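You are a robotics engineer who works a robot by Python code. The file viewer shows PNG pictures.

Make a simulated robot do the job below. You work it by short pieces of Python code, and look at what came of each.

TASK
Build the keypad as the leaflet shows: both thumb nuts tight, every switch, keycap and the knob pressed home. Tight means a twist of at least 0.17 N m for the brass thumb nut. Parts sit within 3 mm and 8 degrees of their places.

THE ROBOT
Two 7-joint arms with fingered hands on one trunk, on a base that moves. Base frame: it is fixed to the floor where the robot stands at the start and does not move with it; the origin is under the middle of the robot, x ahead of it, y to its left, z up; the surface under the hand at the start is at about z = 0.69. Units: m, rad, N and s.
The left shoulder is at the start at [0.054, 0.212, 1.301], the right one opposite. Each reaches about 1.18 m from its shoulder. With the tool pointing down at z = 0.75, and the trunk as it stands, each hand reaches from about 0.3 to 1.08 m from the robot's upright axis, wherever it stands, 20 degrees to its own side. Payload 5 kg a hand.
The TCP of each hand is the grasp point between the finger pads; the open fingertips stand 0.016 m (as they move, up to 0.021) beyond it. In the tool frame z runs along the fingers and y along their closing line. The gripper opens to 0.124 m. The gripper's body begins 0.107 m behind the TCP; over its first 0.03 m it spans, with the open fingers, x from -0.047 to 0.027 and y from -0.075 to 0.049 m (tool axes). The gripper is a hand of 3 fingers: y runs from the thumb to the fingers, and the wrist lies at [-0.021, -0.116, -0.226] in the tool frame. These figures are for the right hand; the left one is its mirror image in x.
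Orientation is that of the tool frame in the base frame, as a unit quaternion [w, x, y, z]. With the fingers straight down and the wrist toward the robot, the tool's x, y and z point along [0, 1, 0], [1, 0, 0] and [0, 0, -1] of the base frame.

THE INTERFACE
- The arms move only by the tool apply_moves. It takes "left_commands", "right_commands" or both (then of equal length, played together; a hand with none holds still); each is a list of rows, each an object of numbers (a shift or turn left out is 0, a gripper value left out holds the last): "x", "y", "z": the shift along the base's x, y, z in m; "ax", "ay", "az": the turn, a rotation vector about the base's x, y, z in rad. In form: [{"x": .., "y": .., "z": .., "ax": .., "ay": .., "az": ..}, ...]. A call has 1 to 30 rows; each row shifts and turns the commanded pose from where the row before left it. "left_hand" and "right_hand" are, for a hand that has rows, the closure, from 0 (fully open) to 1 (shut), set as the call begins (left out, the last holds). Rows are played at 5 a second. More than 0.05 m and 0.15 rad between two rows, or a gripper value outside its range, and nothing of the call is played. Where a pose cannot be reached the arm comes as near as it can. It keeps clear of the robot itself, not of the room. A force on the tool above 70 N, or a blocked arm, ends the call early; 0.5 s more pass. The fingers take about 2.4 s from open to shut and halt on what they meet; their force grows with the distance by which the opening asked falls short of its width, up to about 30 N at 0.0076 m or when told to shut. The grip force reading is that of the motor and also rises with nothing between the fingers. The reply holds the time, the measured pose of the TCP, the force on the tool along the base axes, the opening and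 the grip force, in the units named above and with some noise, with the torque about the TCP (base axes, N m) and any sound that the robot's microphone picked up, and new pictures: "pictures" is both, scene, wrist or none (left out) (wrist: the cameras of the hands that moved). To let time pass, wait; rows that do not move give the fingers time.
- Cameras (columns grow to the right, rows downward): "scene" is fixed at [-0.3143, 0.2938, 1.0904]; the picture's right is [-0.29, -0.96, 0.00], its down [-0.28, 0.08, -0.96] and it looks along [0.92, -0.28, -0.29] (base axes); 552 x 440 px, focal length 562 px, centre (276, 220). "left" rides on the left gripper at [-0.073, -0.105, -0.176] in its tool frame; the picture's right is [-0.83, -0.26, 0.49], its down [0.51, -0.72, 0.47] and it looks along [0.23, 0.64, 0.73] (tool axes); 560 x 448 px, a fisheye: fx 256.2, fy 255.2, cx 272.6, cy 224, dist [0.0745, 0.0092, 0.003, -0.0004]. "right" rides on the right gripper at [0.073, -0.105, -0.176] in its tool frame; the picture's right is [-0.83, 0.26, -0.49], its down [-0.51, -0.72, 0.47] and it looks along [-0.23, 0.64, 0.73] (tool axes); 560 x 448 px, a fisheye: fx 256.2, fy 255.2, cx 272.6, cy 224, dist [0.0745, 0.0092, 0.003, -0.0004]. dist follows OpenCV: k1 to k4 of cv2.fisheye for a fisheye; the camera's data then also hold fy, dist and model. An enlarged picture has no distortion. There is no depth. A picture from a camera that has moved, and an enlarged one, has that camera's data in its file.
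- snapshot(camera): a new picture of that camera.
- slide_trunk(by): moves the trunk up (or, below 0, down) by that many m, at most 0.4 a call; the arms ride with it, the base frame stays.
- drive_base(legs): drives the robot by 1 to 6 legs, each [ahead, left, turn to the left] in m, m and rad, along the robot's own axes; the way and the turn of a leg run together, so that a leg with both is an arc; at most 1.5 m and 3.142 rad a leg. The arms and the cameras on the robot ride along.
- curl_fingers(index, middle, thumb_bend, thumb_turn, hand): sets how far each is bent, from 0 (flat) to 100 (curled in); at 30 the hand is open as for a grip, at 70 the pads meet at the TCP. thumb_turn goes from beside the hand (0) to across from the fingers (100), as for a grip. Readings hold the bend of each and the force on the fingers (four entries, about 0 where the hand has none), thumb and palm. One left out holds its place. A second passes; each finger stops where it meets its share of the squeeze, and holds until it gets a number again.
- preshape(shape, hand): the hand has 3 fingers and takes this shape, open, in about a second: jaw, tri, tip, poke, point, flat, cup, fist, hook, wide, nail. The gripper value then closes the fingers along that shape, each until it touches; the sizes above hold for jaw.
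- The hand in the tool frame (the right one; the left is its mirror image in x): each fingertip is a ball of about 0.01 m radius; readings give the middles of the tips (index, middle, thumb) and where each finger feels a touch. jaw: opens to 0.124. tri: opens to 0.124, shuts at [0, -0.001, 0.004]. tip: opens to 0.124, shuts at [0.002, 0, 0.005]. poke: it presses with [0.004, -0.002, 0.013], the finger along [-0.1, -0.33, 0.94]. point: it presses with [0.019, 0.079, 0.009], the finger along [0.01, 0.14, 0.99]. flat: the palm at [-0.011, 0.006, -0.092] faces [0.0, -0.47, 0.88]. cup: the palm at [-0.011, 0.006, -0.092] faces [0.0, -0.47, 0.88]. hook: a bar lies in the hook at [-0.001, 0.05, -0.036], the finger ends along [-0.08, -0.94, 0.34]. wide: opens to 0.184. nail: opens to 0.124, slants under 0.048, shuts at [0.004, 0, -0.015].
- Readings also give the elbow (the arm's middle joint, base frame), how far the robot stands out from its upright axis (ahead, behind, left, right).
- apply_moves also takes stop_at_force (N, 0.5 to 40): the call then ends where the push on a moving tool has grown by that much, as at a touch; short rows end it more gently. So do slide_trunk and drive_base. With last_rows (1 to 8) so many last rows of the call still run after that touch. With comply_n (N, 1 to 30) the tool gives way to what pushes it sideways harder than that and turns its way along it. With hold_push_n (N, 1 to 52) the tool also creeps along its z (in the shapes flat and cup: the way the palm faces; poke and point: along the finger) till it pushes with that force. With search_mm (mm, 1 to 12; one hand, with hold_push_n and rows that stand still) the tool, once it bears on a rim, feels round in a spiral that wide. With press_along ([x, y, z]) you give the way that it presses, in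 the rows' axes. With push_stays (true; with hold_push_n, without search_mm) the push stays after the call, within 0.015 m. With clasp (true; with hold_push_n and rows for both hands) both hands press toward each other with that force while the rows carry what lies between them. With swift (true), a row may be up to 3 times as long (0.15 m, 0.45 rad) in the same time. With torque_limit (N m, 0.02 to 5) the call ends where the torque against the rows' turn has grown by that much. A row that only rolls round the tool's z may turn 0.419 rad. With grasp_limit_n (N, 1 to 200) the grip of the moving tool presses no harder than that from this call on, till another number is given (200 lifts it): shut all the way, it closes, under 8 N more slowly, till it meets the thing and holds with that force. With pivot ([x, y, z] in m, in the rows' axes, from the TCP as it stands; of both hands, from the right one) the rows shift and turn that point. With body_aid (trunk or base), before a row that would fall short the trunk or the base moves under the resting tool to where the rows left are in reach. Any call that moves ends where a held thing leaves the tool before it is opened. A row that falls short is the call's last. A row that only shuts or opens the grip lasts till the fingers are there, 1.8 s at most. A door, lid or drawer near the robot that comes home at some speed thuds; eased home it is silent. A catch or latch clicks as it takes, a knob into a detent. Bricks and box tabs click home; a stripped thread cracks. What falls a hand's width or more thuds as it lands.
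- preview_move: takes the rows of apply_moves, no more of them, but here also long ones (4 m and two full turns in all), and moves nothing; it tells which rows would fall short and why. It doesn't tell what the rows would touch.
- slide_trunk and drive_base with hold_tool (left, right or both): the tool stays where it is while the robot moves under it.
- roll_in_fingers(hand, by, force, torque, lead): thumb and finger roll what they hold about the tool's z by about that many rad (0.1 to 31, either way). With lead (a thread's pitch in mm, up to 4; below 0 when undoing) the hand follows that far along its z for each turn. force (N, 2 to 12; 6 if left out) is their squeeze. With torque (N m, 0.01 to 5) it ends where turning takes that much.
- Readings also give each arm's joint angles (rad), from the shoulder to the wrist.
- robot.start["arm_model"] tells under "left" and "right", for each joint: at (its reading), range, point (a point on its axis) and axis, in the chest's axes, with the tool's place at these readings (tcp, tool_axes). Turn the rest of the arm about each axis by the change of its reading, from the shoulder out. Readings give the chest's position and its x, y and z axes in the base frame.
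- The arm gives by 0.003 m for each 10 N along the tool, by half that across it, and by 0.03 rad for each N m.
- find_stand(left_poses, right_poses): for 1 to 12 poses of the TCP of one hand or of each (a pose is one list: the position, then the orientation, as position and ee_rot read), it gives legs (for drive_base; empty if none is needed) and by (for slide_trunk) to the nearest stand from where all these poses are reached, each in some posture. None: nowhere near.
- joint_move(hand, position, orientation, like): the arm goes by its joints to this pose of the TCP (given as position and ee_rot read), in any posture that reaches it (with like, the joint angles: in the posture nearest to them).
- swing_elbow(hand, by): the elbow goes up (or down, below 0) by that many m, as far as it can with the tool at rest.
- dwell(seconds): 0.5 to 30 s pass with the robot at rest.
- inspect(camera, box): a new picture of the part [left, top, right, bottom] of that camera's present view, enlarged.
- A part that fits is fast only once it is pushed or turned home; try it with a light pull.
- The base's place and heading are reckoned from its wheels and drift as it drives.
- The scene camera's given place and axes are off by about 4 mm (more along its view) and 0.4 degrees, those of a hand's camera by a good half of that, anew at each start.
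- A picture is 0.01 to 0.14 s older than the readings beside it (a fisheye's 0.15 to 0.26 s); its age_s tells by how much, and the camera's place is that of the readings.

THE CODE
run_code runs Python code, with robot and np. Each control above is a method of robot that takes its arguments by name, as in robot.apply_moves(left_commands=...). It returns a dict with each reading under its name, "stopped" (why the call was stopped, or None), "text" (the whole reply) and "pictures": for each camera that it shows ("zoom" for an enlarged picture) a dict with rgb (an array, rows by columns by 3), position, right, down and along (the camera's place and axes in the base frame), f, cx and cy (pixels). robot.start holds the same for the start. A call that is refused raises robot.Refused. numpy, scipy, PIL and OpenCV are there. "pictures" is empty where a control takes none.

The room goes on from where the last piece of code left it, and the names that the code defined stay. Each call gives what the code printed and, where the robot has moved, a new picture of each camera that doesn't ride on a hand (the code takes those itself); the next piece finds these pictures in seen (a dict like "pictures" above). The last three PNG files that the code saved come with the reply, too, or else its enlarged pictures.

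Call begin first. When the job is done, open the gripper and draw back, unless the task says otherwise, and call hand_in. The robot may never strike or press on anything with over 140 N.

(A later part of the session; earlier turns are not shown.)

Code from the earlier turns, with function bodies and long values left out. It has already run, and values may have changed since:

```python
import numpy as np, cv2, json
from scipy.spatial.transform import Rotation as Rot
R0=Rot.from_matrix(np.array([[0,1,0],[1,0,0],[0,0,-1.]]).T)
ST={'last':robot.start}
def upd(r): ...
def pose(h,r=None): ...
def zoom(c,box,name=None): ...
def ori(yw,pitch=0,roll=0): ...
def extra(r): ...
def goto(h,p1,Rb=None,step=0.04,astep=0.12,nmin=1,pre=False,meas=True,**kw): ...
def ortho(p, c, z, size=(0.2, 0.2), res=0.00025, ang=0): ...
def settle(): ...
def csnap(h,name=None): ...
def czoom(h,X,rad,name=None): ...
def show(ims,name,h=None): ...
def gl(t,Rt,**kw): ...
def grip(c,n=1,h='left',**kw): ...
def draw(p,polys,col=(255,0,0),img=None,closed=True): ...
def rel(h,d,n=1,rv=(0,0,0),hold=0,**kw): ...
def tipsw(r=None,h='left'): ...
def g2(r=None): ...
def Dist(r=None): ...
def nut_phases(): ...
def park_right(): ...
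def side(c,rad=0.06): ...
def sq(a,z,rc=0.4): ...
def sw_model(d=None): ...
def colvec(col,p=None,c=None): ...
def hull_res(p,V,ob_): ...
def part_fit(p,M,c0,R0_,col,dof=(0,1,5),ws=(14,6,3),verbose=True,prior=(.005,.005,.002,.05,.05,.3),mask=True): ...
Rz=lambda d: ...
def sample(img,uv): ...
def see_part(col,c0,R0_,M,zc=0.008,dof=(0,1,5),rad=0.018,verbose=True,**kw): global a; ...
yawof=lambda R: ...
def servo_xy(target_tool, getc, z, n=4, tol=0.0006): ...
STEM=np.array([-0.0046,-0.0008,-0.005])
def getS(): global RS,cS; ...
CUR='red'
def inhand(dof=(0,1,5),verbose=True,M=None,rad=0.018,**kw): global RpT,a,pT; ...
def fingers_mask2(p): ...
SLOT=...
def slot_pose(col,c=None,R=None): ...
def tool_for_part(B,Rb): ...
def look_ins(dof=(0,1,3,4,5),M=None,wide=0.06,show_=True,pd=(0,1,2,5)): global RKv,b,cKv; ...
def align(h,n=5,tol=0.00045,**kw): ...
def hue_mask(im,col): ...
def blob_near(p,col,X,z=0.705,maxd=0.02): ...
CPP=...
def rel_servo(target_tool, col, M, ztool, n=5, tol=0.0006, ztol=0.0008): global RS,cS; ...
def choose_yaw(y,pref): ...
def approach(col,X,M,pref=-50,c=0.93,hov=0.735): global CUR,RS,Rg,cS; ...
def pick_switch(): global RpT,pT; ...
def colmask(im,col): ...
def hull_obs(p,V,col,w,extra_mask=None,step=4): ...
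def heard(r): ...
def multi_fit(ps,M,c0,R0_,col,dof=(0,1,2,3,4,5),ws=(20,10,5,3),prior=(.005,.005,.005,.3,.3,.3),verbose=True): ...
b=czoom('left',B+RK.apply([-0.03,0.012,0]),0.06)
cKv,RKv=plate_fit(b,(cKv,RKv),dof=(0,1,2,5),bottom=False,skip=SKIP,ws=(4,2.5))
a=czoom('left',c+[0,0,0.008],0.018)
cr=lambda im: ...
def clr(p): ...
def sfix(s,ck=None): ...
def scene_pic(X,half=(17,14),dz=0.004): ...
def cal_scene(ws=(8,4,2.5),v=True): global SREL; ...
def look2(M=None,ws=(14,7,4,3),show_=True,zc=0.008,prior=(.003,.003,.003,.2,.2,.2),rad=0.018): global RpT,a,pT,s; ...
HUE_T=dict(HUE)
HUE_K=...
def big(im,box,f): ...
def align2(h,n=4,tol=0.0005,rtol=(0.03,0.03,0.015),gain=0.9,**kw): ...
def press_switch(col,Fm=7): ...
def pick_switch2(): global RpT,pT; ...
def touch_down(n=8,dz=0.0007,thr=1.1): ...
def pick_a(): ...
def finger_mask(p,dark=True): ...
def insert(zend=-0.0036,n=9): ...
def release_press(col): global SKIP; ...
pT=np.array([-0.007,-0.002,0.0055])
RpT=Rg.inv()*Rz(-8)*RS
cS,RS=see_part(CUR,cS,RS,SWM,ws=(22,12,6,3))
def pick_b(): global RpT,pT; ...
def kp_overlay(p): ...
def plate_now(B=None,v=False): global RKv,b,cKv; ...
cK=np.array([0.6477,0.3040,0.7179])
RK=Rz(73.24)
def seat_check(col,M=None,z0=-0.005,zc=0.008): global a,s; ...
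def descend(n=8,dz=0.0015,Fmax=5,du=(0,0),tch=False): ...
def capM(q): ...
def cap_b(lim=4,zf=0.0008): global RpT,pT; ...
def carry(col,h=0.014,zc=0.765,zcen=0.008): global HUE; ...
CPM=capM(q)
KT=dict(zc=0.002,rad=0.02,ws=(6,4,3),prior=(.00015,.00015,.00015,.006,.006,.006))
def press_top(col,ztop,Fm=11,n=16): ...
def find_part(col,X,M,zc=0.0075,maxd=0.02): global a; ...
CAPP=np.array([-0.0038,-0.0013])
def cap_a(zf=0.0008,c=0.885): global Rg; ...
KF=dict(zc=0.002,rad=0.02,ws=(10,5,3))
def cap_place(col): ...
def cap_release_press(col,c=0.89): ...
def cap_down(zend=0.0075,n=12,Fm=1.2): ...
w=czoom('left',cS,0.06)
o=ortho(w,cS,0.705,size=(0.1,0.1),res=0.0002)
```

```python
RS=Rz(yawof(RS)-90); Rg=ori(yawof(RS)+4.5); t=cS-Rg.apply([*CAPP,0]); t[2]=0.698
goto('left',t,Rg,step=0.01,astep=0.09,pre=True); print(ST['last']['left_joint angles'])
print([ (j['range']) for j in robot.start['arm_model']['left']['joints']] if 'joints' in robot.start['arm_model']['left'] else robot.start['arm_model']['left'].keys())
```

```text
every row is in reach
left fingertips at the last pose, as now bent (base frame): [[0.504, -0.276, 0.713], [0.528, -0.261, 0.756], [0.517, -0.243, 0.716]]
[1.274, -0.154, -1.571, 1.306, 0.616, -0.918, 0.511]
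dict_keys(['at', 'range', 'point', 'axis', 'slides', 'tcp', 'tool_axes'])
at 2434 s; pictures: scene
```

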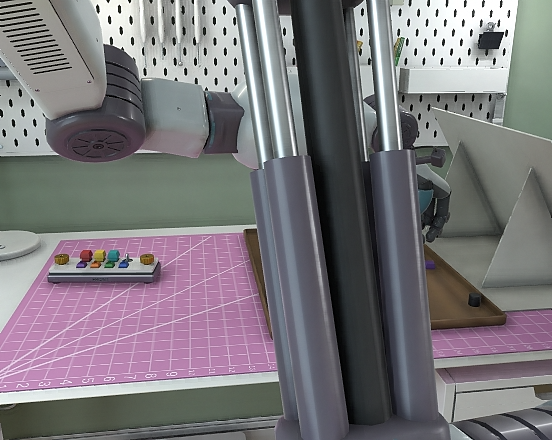

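```python
pos,Rt=pose('left'); goto('left',np.r_[t[:2],0.73],Rg,step=0.01,astep=0.08); print(*g2())
e=cap_a(zf=0.0013); print(*g2())
if np.abs(e).max()<0.0015: cap_b(lim=3,zf=0.0013)
```

```text
D 35.5 x [-4.8, -3.1] z [743.5, 746.3] ff 0.0 0.1 gf 0.0 F [-0.6, 0.4, 1.2] None Tz 0.01
D 35.5 x [-4.8, -3.1] z [722.2, 725.0] ff 0.0 0.0 gf 0.1 F [0.1, 0.8, 0.2] None Tz 0.02
  e [0.5 0.4 4.3] n 93 med 0.20 yaw -113.1 [-0.16, -0.23, 0.16]
  e [ 0.7 -0.3  0.8] n 91 med 0.05 yaw -113.1 [0.15, 0.2, 0.35]
  e [ 0.7  0.5 -0.4] n 94 med 0.23 yaw -113.1 [-0.37, -0.09, 0.12]
  e [0.6 0.5 5.8] n 94 med 0.22 yaw -113.0 [0.18, 0.18, 0.05]
  e [ 0.6 -0.6  2.6] n 94 med 0.23 yaw -113.1 [-0.44, -0.11, 6.46]
  e [ 0.5 -0.6  2.3] n 94 med 0.23 yaw -113.1 [-0.27, 1.33, 11.64]
  e [ 0.4 -0.4  2.7] n 95 med 0.24 yaw -113.1 [-1.54, 3.18, 15.52]
D 33.7 x [-4.8, -3.1] z [716.9, 717.6] ff 15.7 0.1 gf 0.1 F [-2.5, 3.3, 15.0] [-1.54, 3.18, 15.52] Tz -0.07
at 2445 s; pictures: scene, 4099_zoom.png, 4102_zoom.png, 4105_zoom.png
```

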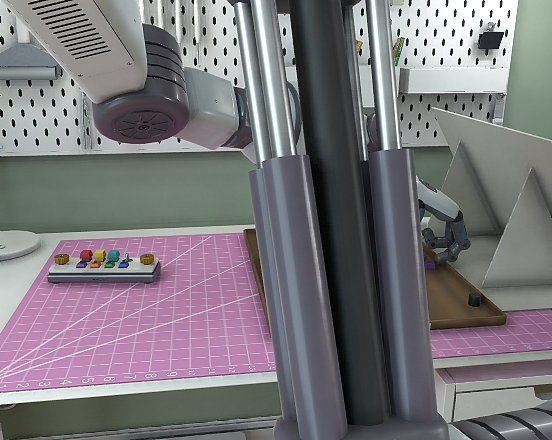

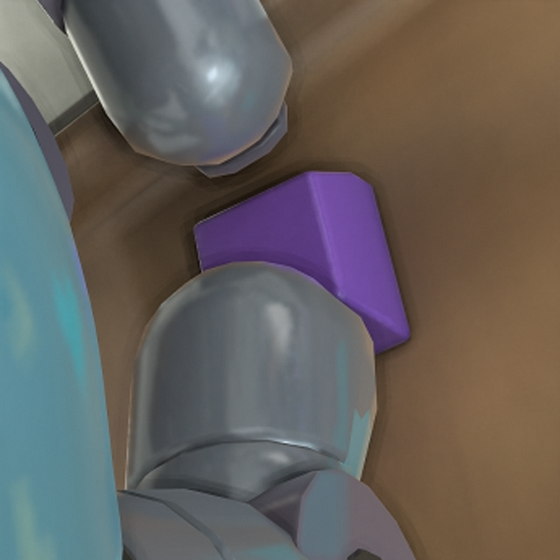

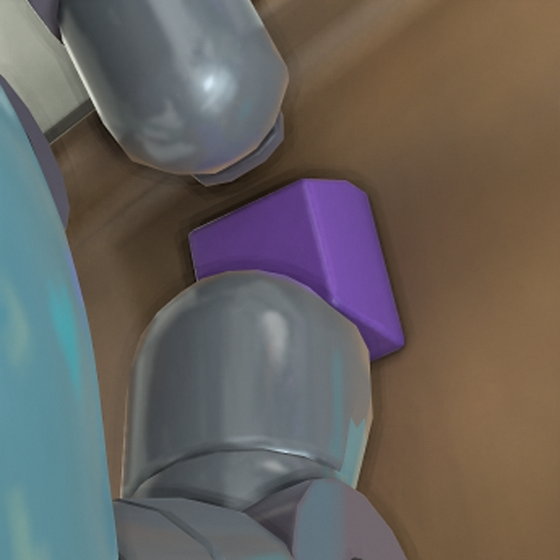

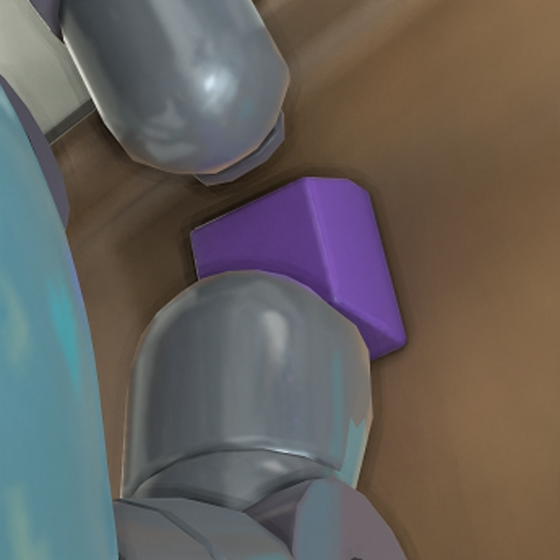

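```python
r=rel('left',[0,0,0.012],4,hold=1); print(*g2()); r=rel('left',[0,0,0.02],3,hold=1)
def rel_servo(target_tool,col,M,ztool,n=5,tol=0.0006,ztol=0.0008):
    global cS,RS
    for i in range(n):
        r=settle(); cS,RS=see_part(col,cS,RS,M,verbose=False); q=a['Rt'].inv().apply(cS-a['tcp']); e=q-np.array([target_tool[0],target_tool[1],ztool]); d=a['Rt'].apply(e)
        print('  e',(e*1000).round(1),'n',a['n'],'med %.2f'%a['med'],'yaw %.1f'%yawof(RS),r['left_mean force'])
        if np.abs(r['left_mean force']).max()>2.2: print('  contact'); return np.array([9.,9,9])
        if (np.abs(e[:2]).max()<tol and abs(e[2])<ztol) or i==n-1: break
        if abs(d[2])>0.003: rel('left',d,3,stop_at_force=2.5)
        else: rel('left',d*(0.75 if np.abs(d).max()<0.002 else 1),1)
    return e
settle(); cS,RS=see_part(CUR,cS,RS,CPM); w=csnap('left')
RS=Rz(yawof(RS)+90); Rg=ori(yawof(RS)+4.5); t=cS-Rg.apply([*CAPP,0]); t[2]=0.698
goto('left',t,Rg,step=0.01,astep=0.09,pre=True)
edge=[[0.32,-0.315,0.953],[0.74,-0.375,0.953]]
cam=t+Rg.apply([-0.073,-0.105,-0.176]); print(cam)
show([draw(w,[np.linspace(*edge,20),[cam],[[0.414,-0.296,0.695]]],closed=False)],'z.png')
```

```text
D 37.1 x [-5.0, -3.1] z [718.5, 720.9] ff 0.0 0.0 gf 0.1 F [-0.9, 0.4, 0.5] None Tz -0.02
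purple n 102 med 0.03 c [ 0.5121 -0.2605  0.697 ] ypr [-113.    0.    0.] tool [-2.9  1.  28.6]
every row is in reach
left fingertips at the last pose, as now bent (base frame): [[0.529, -0.269, 0.712], [0.513, -0.245, 0.755], [0.496, -0.256, 0.715]]
[ 0.3918 -0.2932  0.874 ]
at 2448 s; pictures: scene, z.png
```

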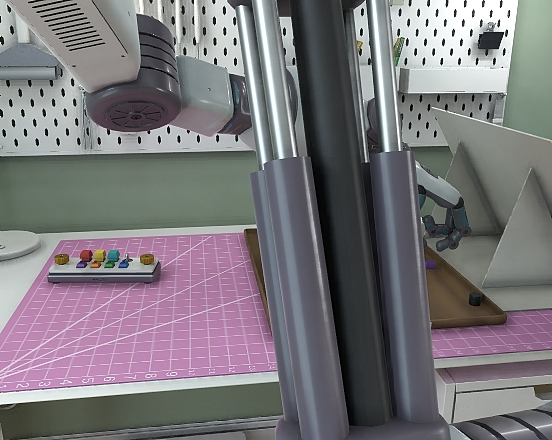

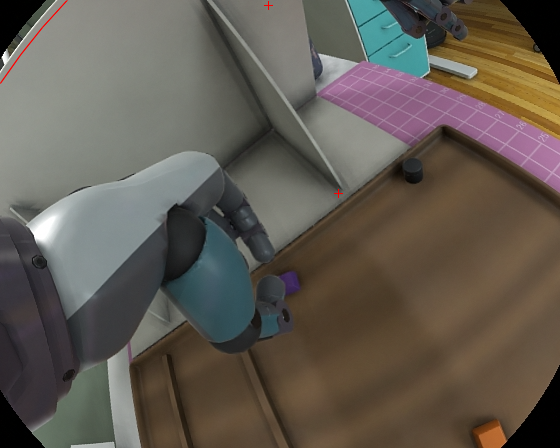

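```python
r=goto('left',np.r_[t[:2],0.722],ori(-50),step=0.01,astep=0.08); print(*g2())
r=goto('left',np.r_[t[:2],0.718],Rg,step=0.01,astep=0.05,stop_at_force=4); print(*g2(),r['stopped'],r['left_elbow'])
w=csnap('left'); s=zoom('scene',[400,110,552,320]); show([w,s],'z.png')
```

```text
D 36.6 x [-4.9, -3.1] z [734.9, 737.1] ff 0.0 0.0 gf 0.1 F [0.4, -0.2, 0.2] None Tz 0.03
D 36.6 x [-4.9, -3.1] z [732.3, 734.8] ff 0.0 0.0 gf 0.0 F [0.2, 0.6, 0.1] None Tz -0.02 None [0.3492, 0.2369, 0.9636]
at 2454 s; pictures: scene, z.png
```

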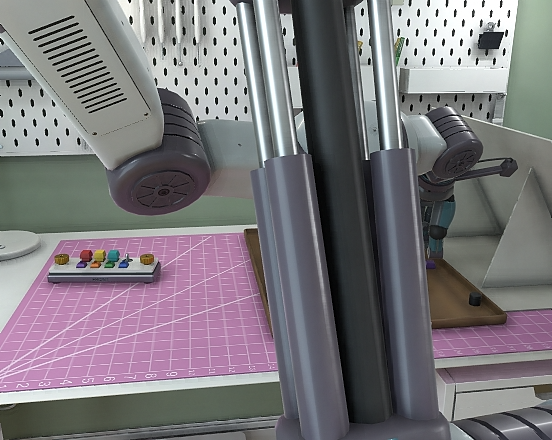

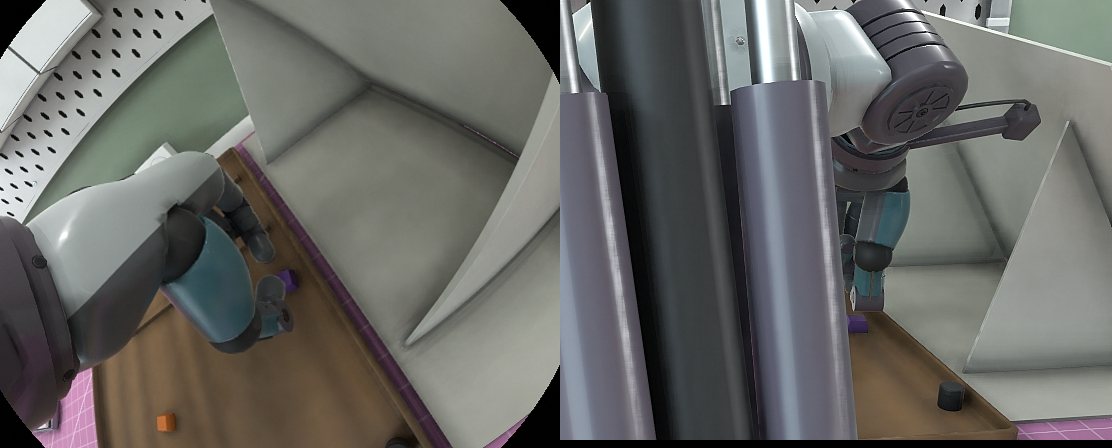

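```python
settle(); cS,RS=see_part(CUR,cS,RS,CPM,ws=(22,12,6,3)); t=cS-Rg.apply([*CAPP,0]); t[2]=0.707
r=goto('left',t,Rg,step=0.004,stop_at_force=3); print(r['stopped'],*g2())
rel_servo(CAPP,CUR,CPM,0.0075,n=3); e=rel_servo(CAPP,CUR,CPM,0.0013,n=4,tol=0.0008); print(*g2())
if np.abs(e).max()<0.0015: cap_b(lim=3,zf=0.0013)
```

```text
purple n 87 med 0.04 c [ 0.5117 -0.2601  0.697 ] ypr [-22.8   0.    0. ] tool [-4.8 -0.4 20.7]
None D 36.6 x [-4.9, -3.1] z [721.2, 723.2] ff 0.1 0.0 gf 0.0 F [0.7, 0.7, -0.2] None Tz -0.02
  e [ 1.2 -0.5  3.1] n 80 med 0.08 yaw -22.7 [0.2, 0.13, -0.04]
  e [0.2 1.  1.4] n 91 med 0.18 yaw -22.9 [-0.13, -0.11, -0.1]
  e [ 0.   0.6 -0.3] n 92 med 0.25 yaw -22.8 [0.05, -0.36, 0.13]
  e [0.  0.6 5.9] n 95 med 0.22 yaw -22.9 [0.03, 0.01, -0.18]
  e [0.9 0.  0.4] n 95 med 0.23 yaw -22.8 [0.08, 0.24, 0.12]
  e [-0.4 -1.1 -1.5] n 97 med 0.20 yaw -23.0 [0.13, 0.0, -0.05]
  e [-0.9  0.9  0.8] n 96 med 0.31 yaw -23.1 [-0.2, 0.45, -0.16]
D 36.6 x [-4.9, -3.1] z [713.4, 715.4] ff 0.0 0.0 gf 0.1 F [-0.1, -1.0, 0.0] [-0.2, 0.45, -0.16] Tz 0.03
D 31.0 x [-6.0, -3.3] z [714.3, 716.0] ff 3.3 3.3 gf 2.9 F [0.3, -0.2, 0.8] [0.28, 0.21, 0.61] Tz 0.0 [[-0.0001, 0.0065, -0.0051], None, [0.002, -0.0089, -0.0055]]
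D 31.0 x [-6.0, -3.3] z [718.4, 720.1] ff 3.0 3.0 gf 2.8 F [0.0, 0.3, 0.9] None Tz -0.04 [[0.0, 0.0072, -0.0051], None, [0.0019, -0.009, -0.0052]]
purple n 97 med 0.40 c [ 0.5086 -0.2614  0.7021] ypr [-24.4  -0.2  -0.3] tool [-5.5 -2.8  1.3]
purple n 97 med 0.30 c [ 0.5085 -0.2615  0.7021] ypr [-24.8  -0.   -1.5] tool [-5.5 -2.9  1.3]
purple n 97 med 0.36 c [ 0.5088 -0.2615  0.7098] ypr [-24.8   0.2  -1.5] tool [-5.6 -2.9  1.3]
moved in hand [-0.08 -0.03  0.  ] D 31.0
at 2466 s; pictures: scene, z.png
```

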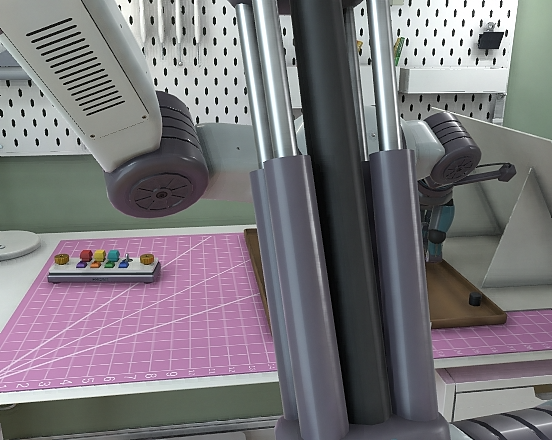

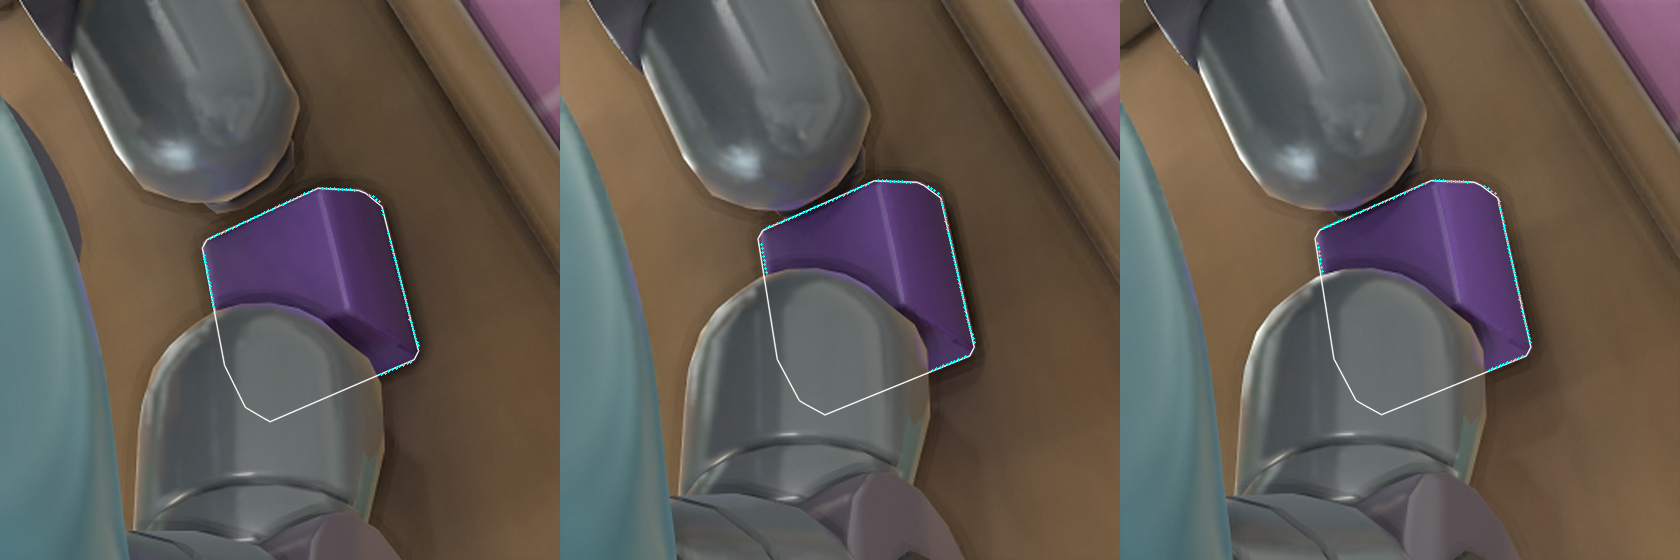

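```python
def depth_est():
    T=ST['last'].get('left_touch')
    if not T or T[0] is None or T[2] is None: return None
    mid=(T[0][1]+T[2][1])/2; return pT[2]+(mid-0.0007-pT[1])/0.59
rel('left',[0,0,-0.0105],4,hold=1); touch_down(6,thr=0.7)
grip(0.885,3,grasp_limit_n=5); settle(); pos,Rt=pose('left'); cS=pos+Rt.apply(pT); cS[2]=0.697; RS=Rz(yawof(Rt*RpT))
e=rel_servo(CAPP,CUR,CPM,0.0003,n=4,tol=0.0008,ztol=0.0006); print(*g2())
if np.abs(e).max()<0.0015: cap_b(lim=3,zf=0.0010); print('depth',depth_est())
```

```text
z 0.6998 [-0.02, 0.02, -0.24] [[-0.0003, 0.0072, -0.0044], None, [0.0021, -0.0099, -0.0051]]
   z 0.6998 [-0.2, 0.13, -0.01] [[0.0003, 0.0059, -0.0049], None, [0.0016, -0.0089, -0.0053]]
   z 0.6987 [-0.22, -0.41, 0.38] [[-0.0006, 0.0068, -0.0053], None, [0.0023, -0.0096, -0.0057]]
   z 0.6982 [0.4, -0.16, 2.06] [[0.0, 0.0069, -0.0056], None, [0.0029, -0.0088, -0.0055]]
  e [-1.5 -1.6  0.3] n 95 med 0.16 yaw -24.4 [0.11, 0.0, -0.11]
  e [0.1 0.3 1.3] n 98 med 0.25 yaw -24.5 [-0.11, -0.26, -0.3]
  e [-0.2 -0.3 -0.9] n 99 med 0.20 yaw -24.4 [0.02, 0.22, 0.22]
  e [-0.2 -0.3 -0.9] n 100 med 0.22 yaw -24.5 [0.19, -0.15, -0.04]
D 36.4 x [-4.8, -2.8] z [711.6, 712.8] ff 0.1 0.1 gf 0.0 F [0.0, -0.3, 0.3] [0.19, -0.15, -0.04] Tz 0.0
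D 31.2 x [-4.7, -3.6] z [710.8, 712.2] ff 2.6 2.7 gf 3.1 F [0.5, -0.7, 0.6] [-0.17, -0.11, 0.34] Tz 0.0 [[0.0004, 0.0072, -0.0062], None, [0.0011, -0.0089, -0.0069]]
D 31.2 x [-4.7, -3.6] z [716.3, 717.7] ff 2.5 2.5 gf 2.5 F [-1.4, -0.4, -0.4] None Tz 0.0 [[0.0013, 0.0076, -0.0058], None, [0.0012, -0.0101, -0.0067]]
purple n 91 med 0.29 c [ 0.5104 -0.2605  0.7004] ypr [-22.   -0.2  -0.3] tool [-3.8 -1.   1. ]
purple n 94 med 0.16 c [ 0.5107 -0.2607  0.7004] ypr [-23.   -3.   -0.9] tool [-3.9 -0.7  1. ]
purple n 95 med 0.21 c [ 0.5106 -0.2608  0.709 ] ypr [-23.8  -4.7  -2.4] tool [-4.1 -0.5  1. ]
moved in hand [-0.18  0.17  0.  ] D 31.2
depth -0.001160298932329034
at 2478 s; pictures: scene, z.png
```

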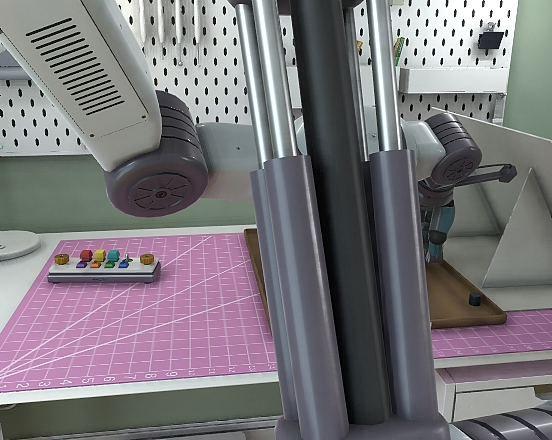

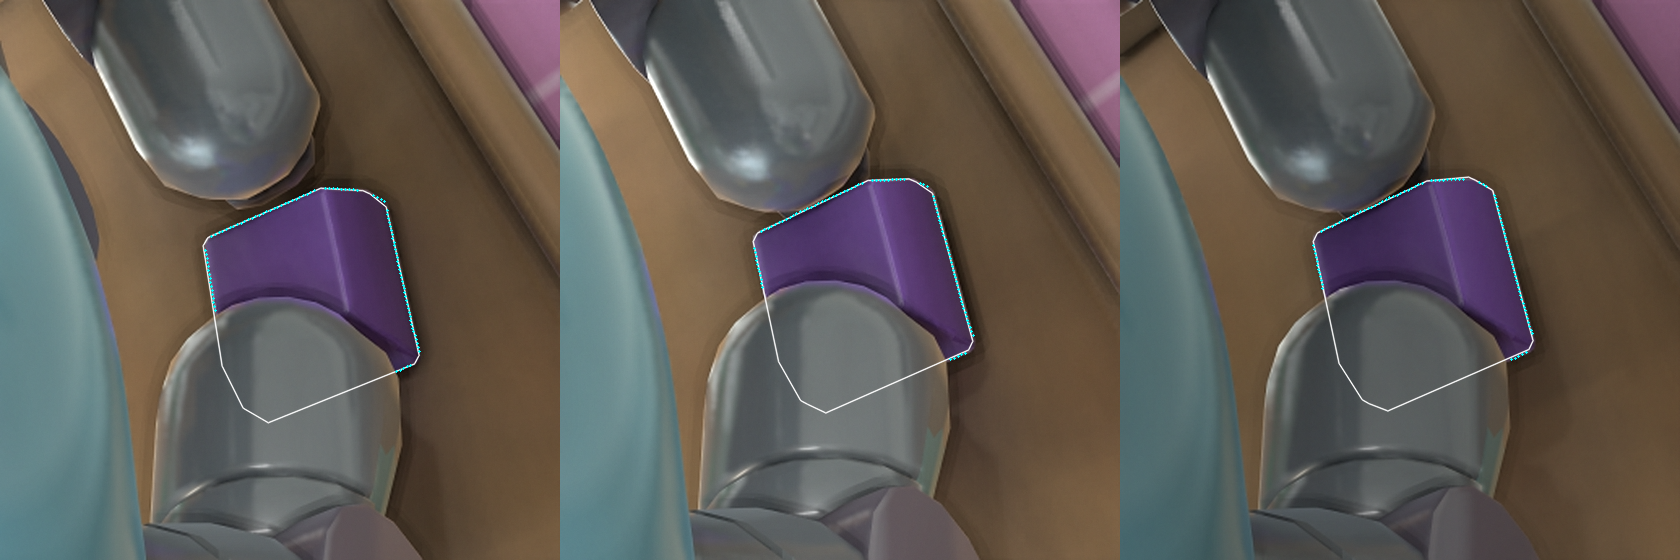

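```python
pT[2]=0.0002; inhand(M=CPM,dof=(0,1,5),rad=0.02); RpT=ori(0).inv()*Rz(-4); inhand(M=CPM,dof=(0,1,5),rad=0.02)
rel('left',[0,0.01,0.012],3); rel('left',[0,0.05,0.01],4)
TILT=Rot.identity(); _sp=slot_pose
def slot_pose(col,c=None,R=None):
    c=cK if c is None else c; R=RK if R is None else R
    return c+R.apply([SLOT[col][0]/1e3,SLOT[col][1]/1e3,0]),TILT*Rz(yawof(R)-90)
TILT=Rot.from_rotvec(RK.apply([1,0,0])*np.radians(-6))
pos,Rt=pose('left'); rel('left',[0,0,0.757-pos[2]],4)
B,Rb=slot_pose(CUR); t,Rg_=tool_for_part(B+[0,0,0.024],Rb); print('hand ypr',(Rg_*R0.inv()).as_euler('ZYX',degrees=True).round(1))
r=gl(np.r_[t[:2],0.757],Rg_,step=0.02,astep=0.07); print(*g2(),r['left_elbow']); HUE=HUE_K
goto('left',t,Rg_,step=0.008,astep=0.05); settle(); plate_now(v=True)
s0=scene_pic(cKv,(40,22),0); show([kp_overlay(b),kp_overlay(s0)],'z.png')
```

```text
purple n 97 med 0.23 c [ 0.51   -0.2609  0.7098] ypr [-23.9  -4.7  -2.4] tool [-4.4 -1.1  0.2]
purple n 92 med 0.25 c [ 0.5097 -0.2606  0.7098] ypr [-22.2  -0.2  -0.3] tool [-4.2 -1.5  0.2]
hand ypr [-12.7  -6.   -0.4]
D 31.8 x [-4.7, -3.6] z [772.4, 771.8] ff 1.9 1.9 gf 3.4 F [0.0, -0.4, -0.2] None Tz -0.01 [0.2905, 0.7633, 1.0895]
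plate n 82 med 0.05 c [0.648  0.3034 0.7177] ypr [73.28  0.    0.  ]
at 2490 s; pictures: scene, z.png
```

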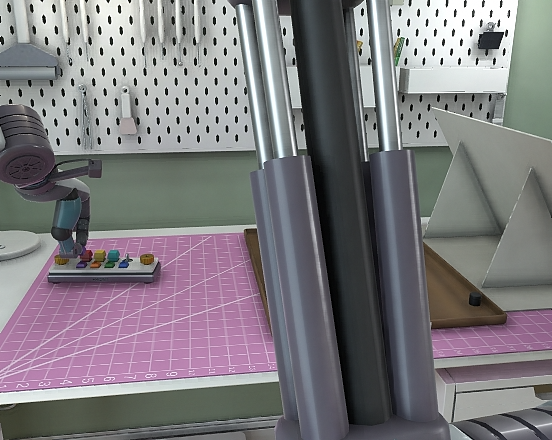

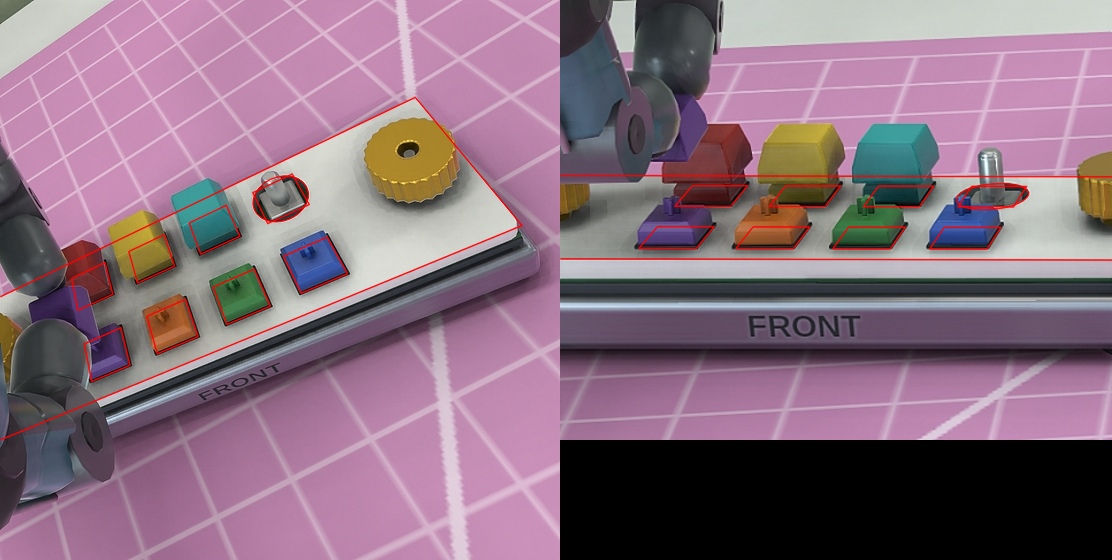

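```python
look2(ws=(22,12,6,3),zc=0.002,rad=0.02); d=align2(0.021,n=3,tol=0.001,rtol=(0.025,0.035,0.015),**KF)
if np.abs(d).max()<0.003:
    rel('left',d*[.8,.8,0]+[0,0,d[2]-0.008],4); print(cap_down(zend=0.0088,Fm=0.9))
```

```text
purple uvz [ 0.4   1.43 25.66] rot [-0.7 -3.2 -0.2] n 79 48 med 0.19 1.93 pT [-4.5 -1.9 -0.7] kp [0.6481 0.3034 0.7176] 73.29 F [0.01, -0.11, -0.28] D 31.8
purple uvz [ 0.48  1.46 25.73] rot [-0.3 -3.   0.1] n 77 50 med 0.19 1.22 pT [-4.5 -1.9 -0.7] kp [0.6481 0.3033 0.7176] 73.28 F [0.18, -0.19, 0.0] D 31.8
purple uvz [-0.68 -1.2  19.48] rot [-0.9 -0.2 -0.5] n 71 65 med 0.27 0.46 pT [-4.2 -1.4  0.1] kp [0.6481 0.3035 0.7178] 73.22 F [-0.25, 0.18, 0.06] D 31.8
purple uvz [ 0.35 -1.09 21.61] rot [-0.6 -0.4 -0.3] n 77 56 med 0.26 0.31 pT [-4.3 -1.5 -0. ] kp [0.6472 0.3039 0.7177] 73.22 F [-0.15, 0.25, -0.14] D 31.8
purple uvz [-0.81  0.17 13.63] rot [-0.6  0.4 -0.3] n 65 47 med 0.25 0.47 pT [-4.2 -1.6 -0. ] kp [0.6484 0.3048 0.7184] 73.22 F [-0.14, -0.01, 0.33] D 31.8
    [0.2, -0.9, -0.4] 
purple uvz [ 0.31  0.2  11.14] rot [-0.5  0.4 -0.1] n 63 41 med 0.26 0.24 pT [-4.3 -1.6  0. ] kp [0.6479 0.3043 0.7176] 73.22 F [0.03, 0.0, -0.07] D 31.8
    [-0.1, 1.3, 0.2] 
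purple uvz [ 0.16  0.34 10.09] rot [-0.7  0.4 -0.2] n 64 40 med 0.26 0.59 pT [-4.3 -1.8 -0.3] kp [0.6487 0.3034 0.7172] 73.25 F [-0.05, 0.29, 0.4] D 31.8
    [0.2, 0.1, 3.4] 
purple uvz [0.05 0.59 9.73] rot [-0.8  0.1 -0.3] n 64 39 med 0.48 0.48 pT [-4.4 -2.3 -0.7] kp [0.6484 0.3041 0.718 ] 73.32 F [-0.62, 0.6, 3.27] D 31.6
force
at 2498 s; pictures: scene, z.png
```

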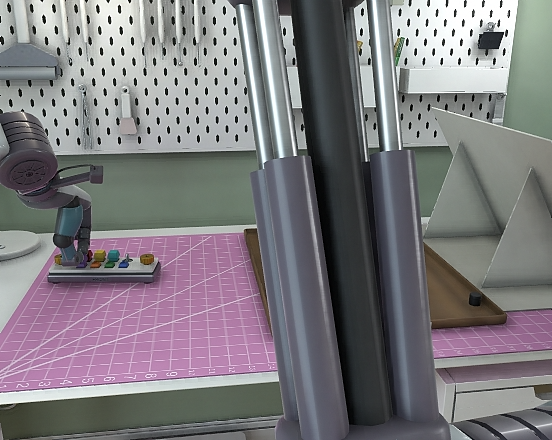

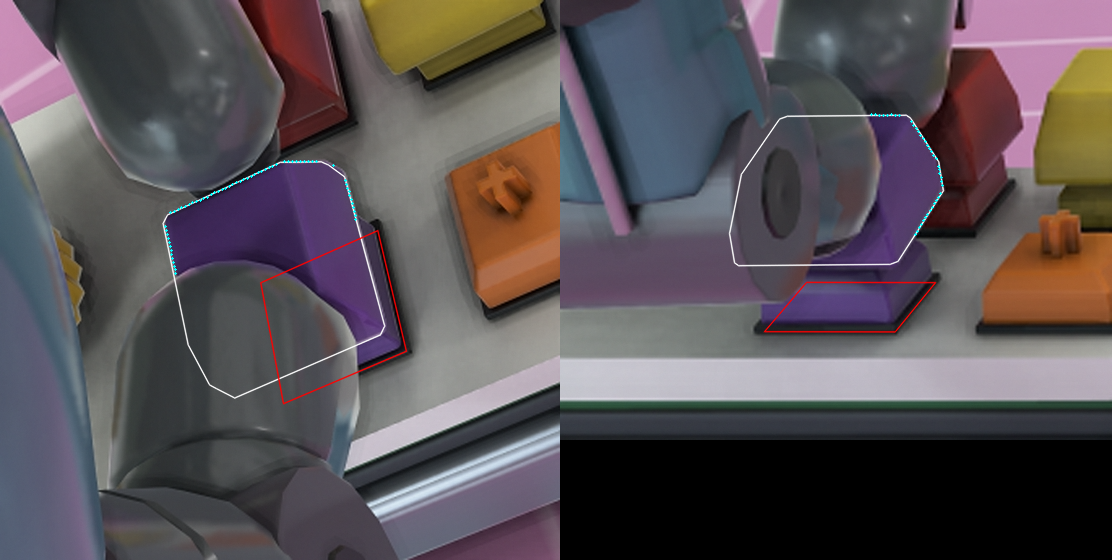

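```python
r=ST['last']; print(r.get('left_touch'),r['left_finger forces'],r['left_ft_torque'],r['left_fingertips'])
pos,Rt=pose('left'); print([(RKv.inv().apply(x-cKv)*1000).round(1) for x in tipsw()])
d,dR=look2(**KF)
show([big(s['rgb'],(150,90,450,350),3)],'y.png')
```

```text
[[-0.0013, 0.0142, -0.007], None, [0.0014, -0.0094, -0.0072]] [5.7, 0.1, 0.0, 0.1, 2.7, 0.0] [-0.03, -0.08, 0.04] [[-0.0047, 0.0138, -0.0145], [0.0136, -0.0046, -0.0638], [-0.0028, -0.0177, -0.0157]]
[array([37.6,  0.5, 24.1]), array([55.3, 23.7, 71.6]), array([37.1, 32.1, 23.1])]
purple uvz [0.1  0.4  9.62] rot [-1.4 -0.7 -0.9] n 65 39 med 0.49 0.32 pT [-4.3 -2.1 -0.6] kp [0.6484 0.3041 0.718 ] 73.32 F [-0.08, 0.57, 3.13] D 31.6
at 2499 s; pictures: scene, z.png, y.png
```

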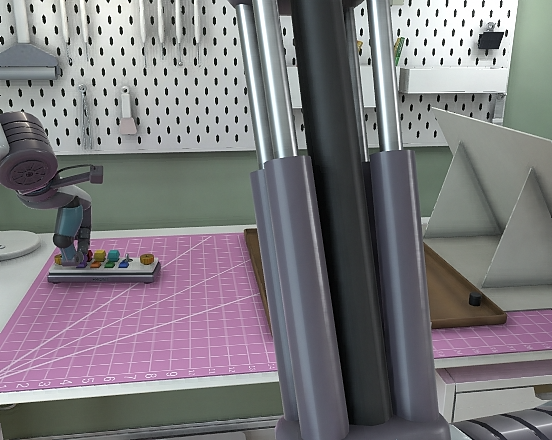

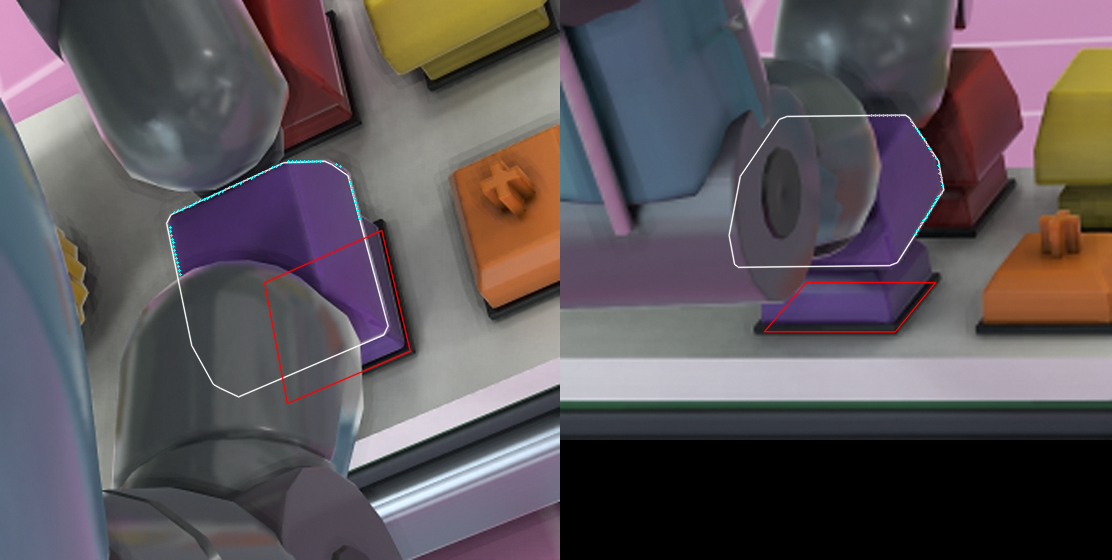

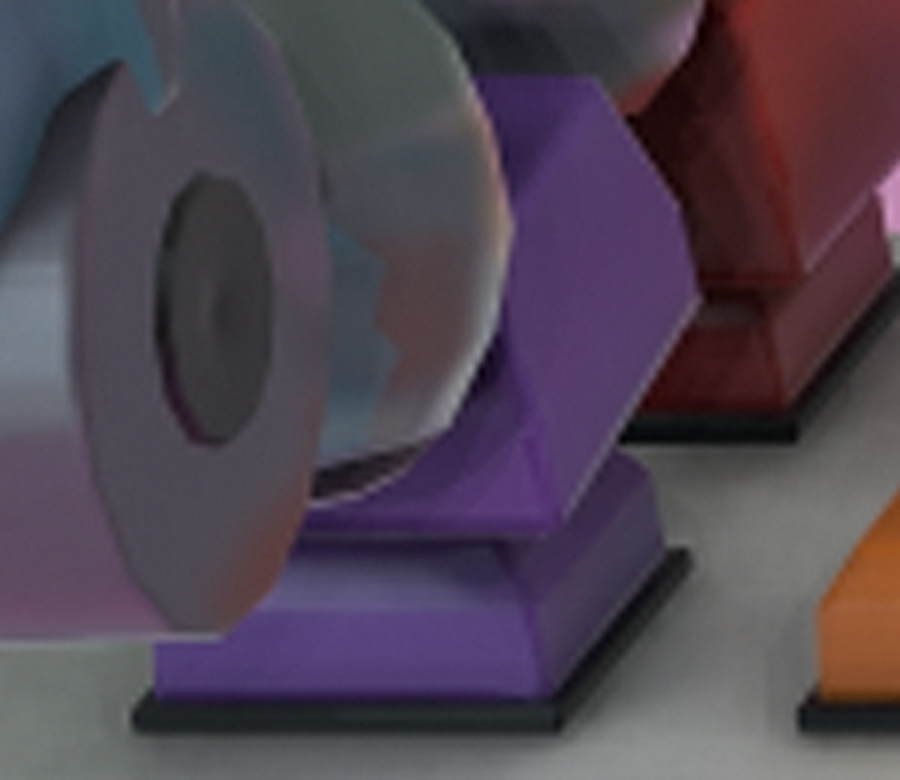

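```python
TILT=Rot.from_rotvec(RK.apply([1,0,0])*np.radians(-9.5))
pos,Rt=pose('left'); r=rel('left',RK.apply([0,-0.0002,0])+[0,0,0.0004],3,rv=RK.apply([1,0,0])*np.radians(-3.2),pivot=list(Rt.apply(pT)),hold=1)
d,dR=look2(**KT); print(ST['last'].get('left_touch'),ST['last']['left_finger forces'])
```

```text
purple uvz [-0.14  0.48  9.11] rot [ 0.3  0.1 -0.2] n 66 39 med 0.26 0.22 pT [-4.1 -1.6  0.2] kp [0.6477 0.3047 0.7173] 73.24 F [0.44, -0.24, 0.04] D 31.2
[[0.0011, 0.0066, -0.0059], None, [0.0004, -0.0088, -0.0068]] [2.1, 0.0, 0.0, 0.1, 1.8, 0.1]
at 2500 s; pictures: scene, z.png
```

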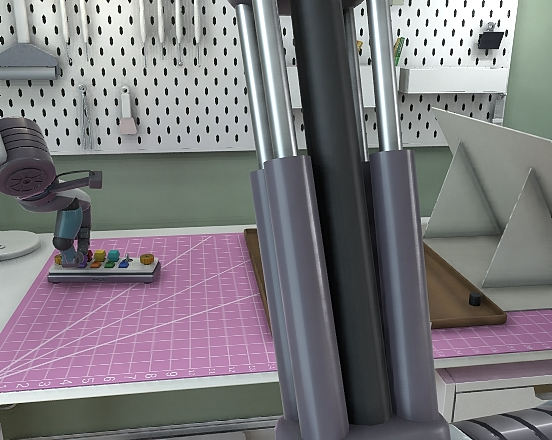

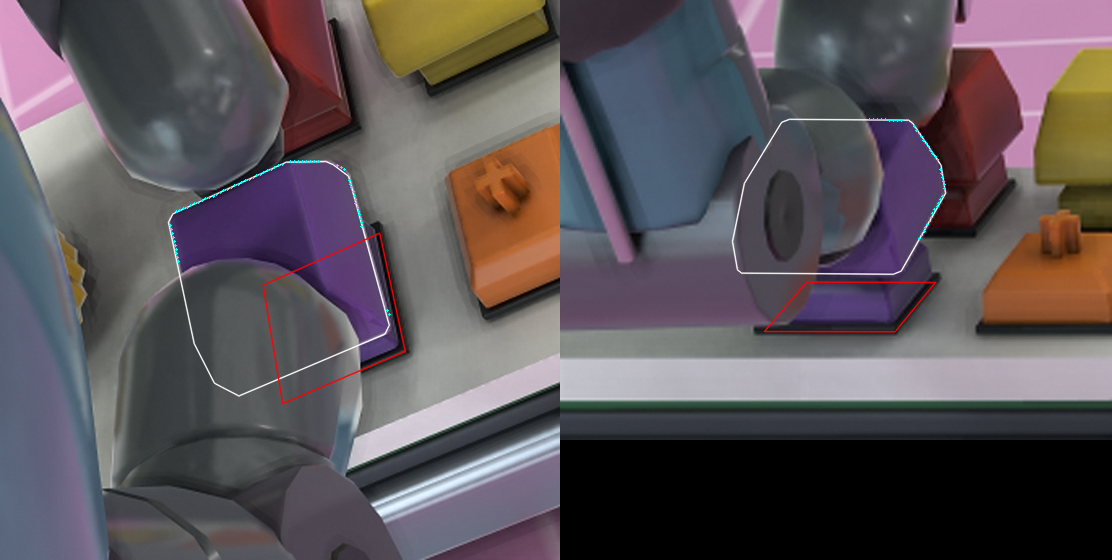

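```python
r=rel('left',RK.apply([0,-0.0002,0])+[0,0,-0.0009],1,hold=1)
d,dR=look2(**KT); print(ST['last'].get('left_touch'),ST['last']['left_finger forces'])
```

```text
purple uvz [-0.13  0.23  8.66] rot [0.3 0.  0.7] n 66 39 med 0.30 0.74 pT [-4.2 -1.6  0.1] kp [0.6496 0.3048 0.7172] 73.18 F [1.03, -0.16, 1.12] D 31.2
[[-0.0003, 0.0088, -0.0059], None, [0.0009, -0.0092, -0.0073]] [3.7, 0.0, 0.0, 0.0, 1.7, 0.1]
at 2501 s; pictures: scene, z.png
```

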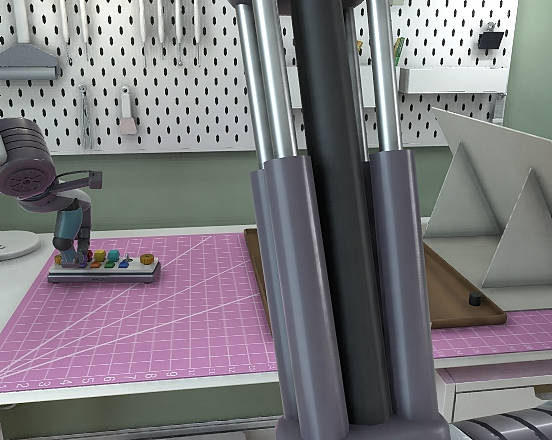

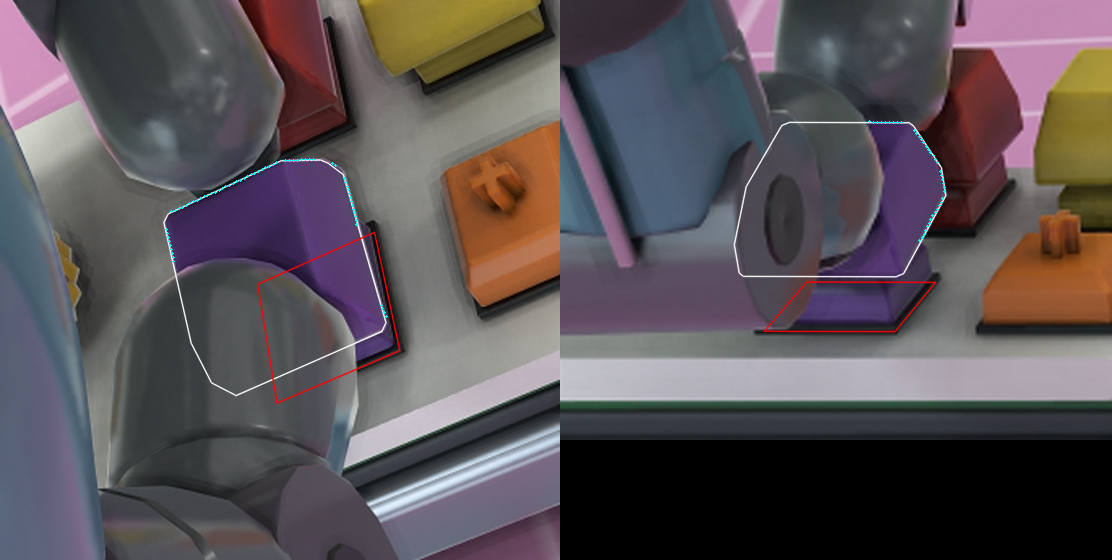

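```python
def front_release(c=0.9):
    global TILT
    f=RK.apply([0,0.0009,0]); rows=[dict(x=f[0],y=f[1],z=0.0004),{},{}]
    r=upd(robot.apply_moves(left_commands=rows,left_hand=c,grasp_limit_n=5)); extra(r); print(*g2(),r.get('left_touch'))
    if Dist()<0.0325: r=grip(c-0.012,2); print(*g2(),r.get('left_touch'))
    r=rel('left',[0,0,0.004],2,hold=1); print(*g2(),r.get('left_touch')); r=rel('left',[0,0,0.012],3); TILT=Rot.identity()
    pos,Rt=pose('left'); goto('left',pos+RK.apply([0.013,0,0.0]),ori(yawof(RK)-85),step=0.005,astep=0.05)
    return seat_check(CUR,M=CPM,z0=0.007,zc=0.004)
e,dR=front_release()
```

```text
D 32.1 x [-4.2, -2.6] z [742.6, 741.9] ff 0.9 0.1 gf 0.1 F [0.0, -0.6, 1.1] [0.96, 0.73, 1.74] Tz 0.01 [[0.0008, 0.0087, -0.0066], None, None]
D 35.0 x [-5.3, -2.6] z [743.6, 740.0] ff 0.4 0.1 gf 0.1 F [0.5, 0.4, 0.3] [0.65, -0.18, 0.76] Tz -0.04 [[0.0011, 0.0082, -0.0071], None, None]
D 34.4 x [-4.7, -2.9] z [746.0, 745.6] ff 0.1 0.0 gf 0.1 F [-0.3, -0.1, 0.1] None Tz 0.03 None
purple z only 6.76 free: [ 0.26 -0.05  6.71] [-0.1 -0.8  3.9] n 118 80 med 0.26 0.49
at 2507 s; pictures: scene, z.png
```

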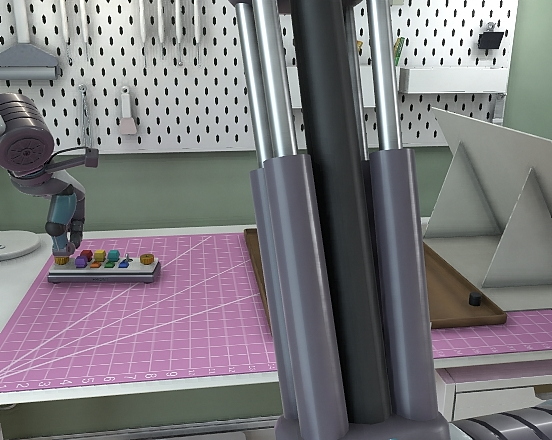

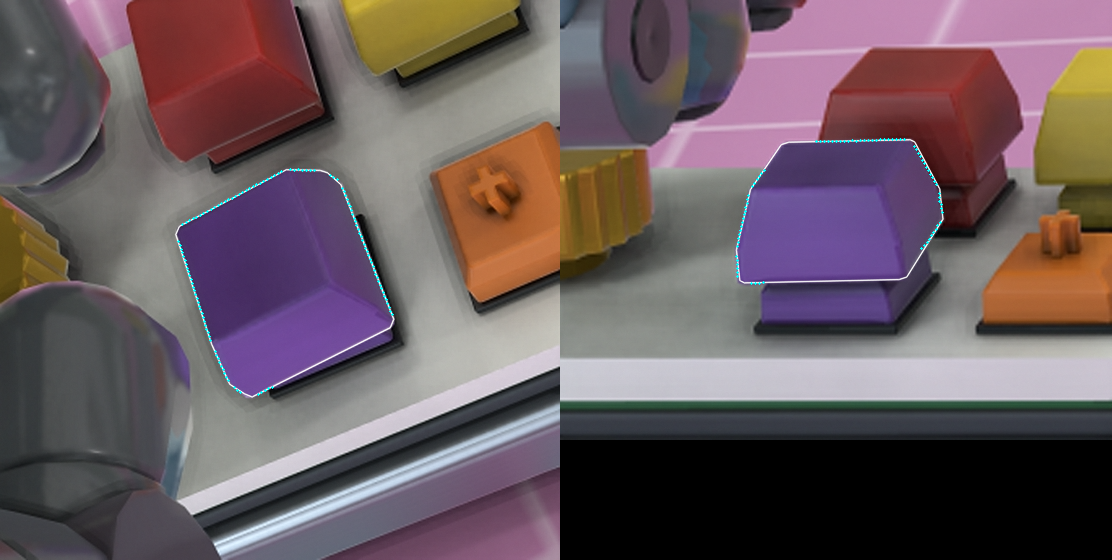

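```python
def press_top(col,ztop,Fm=13,n=16,twist=0):
    pos,Rt=pose('left'); zc=cK[2]+ztop-0.0055
    if pos[2]<zc+0.005: rel('left',[0,0,zc+0.006-pos[2]],3)
    grip(1.0,2,grasp_limit_n=3)
    B,Rb=slot_pose(col); Rg_=ori(yawof(RK)-90); t=B-Rg_.apply([STEM[0],STEM[1],0]); t[2]=zc+0.006
    goto('left',t,Rg_,step=0.006,astep=0.06); settle(); plate_now(); B,Rb=slot_pose(col,cKv,RKv)
    q=b['Rt'].inv().apply(B-b['tcp']); e=q[:2]-np.array(STEM[:2]); print('off',(e*1000).round(1))
    if np.abs(e).max()>0.0008: rel('left',b['Rt'].apply([e[0],e[1],0]),1)
    r=rel('left',[0,0,-0.003],2)
    if abs(twist)>0.03:
        r=descend(8,dz=0.0008,Fmax=1.0); pos,Rt=pose('left')
        rel('left',[0,0,0],3,rv=[0,0,twist],pivot=list(Rt.apply([STEM[0],STEM[1],-0.0055])),hold=1); print('twisted',*g2())
    r=descend(n,dz=0.001,Fmax=Fm); ok='snap' in heard(r) or 'click' in heard(r)
    if ok: r=descend(1,dz=0.0004,Fmax=Fm)
    rel('left',[0,0,0.014],3); return ok
def finish_cap(e,dR):
    if np.abs(e[:2]).max()>0.0015 or abs(e[2]-0.007)>0.0015 or np.abs(dR.as_rotvec()).max()>0.12: return 'look'
    ok=press_top(CUR,0.017,twist=-1.1*dR.as_rotvec()[2]); rel('left',RK.apply([0.014,0,0.002]),2,hold=1); seat_check(CUR,M=CPM,z0=0.007,zc=0.004); return ok
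print(finish_cap(e,dR))
```

```text
off [ 0.1 -1.4]
z 0.7318 D 16.8 F [0.12, 0.35, 0.04] ff 0.1 0.1  
z 0.7316 D 16.8 F [-0.16, 0.22, 0.22] ff 0.0 0.1  
z 0.7313 D 16.8 F [-0.14, -0.26, 0.8] ff 0.1 0.0  
z 0.7312 D 16.8 F [0.29, 0.37, 1.94] ff 0.0 0.0  
twisted D 17.0 x [-6.8, -3.0] z [744.5, 746.5] ff 0.0 0.0 gf 3.1 F [-0.6, 0.9, 2.5] None Tz -0.02
z 0.7289 D 17.0 F [-0.11, 0.92, 4.41] ff 0.0 0.1  
z 0.7289 D 17.0 F [0.17, 0.42, 4.05] ff 0.1 0.0  
z 0.7288 D 17.0 F [1.4, 0.27, 5.6] ff 0.0 0.0  
z 0.7285 D 17.0 F [-0.01, 0.89, 8.23] ff 0.0 0.0  
z 0.7285 D 17.0 F [0.55, 0.6, 8.31] ff 0.0 0.0  
  ! heard: snap
z 0.7284 D 17.0 F [0.73, 0.4, 9.73] ff 0.0 0.0 heard: snap 
z 0.7282 D 17.2 F [0.77, 0.43, 11.77] ff 0.0 0.0  
purple z only 7.04 free: [ 0.17 -0.2   6.9 ] [-0.5 -0.7  2.8] n 115 80 med 0.19 0.34
True
at 2522 s; pictures: scene, z.png
```

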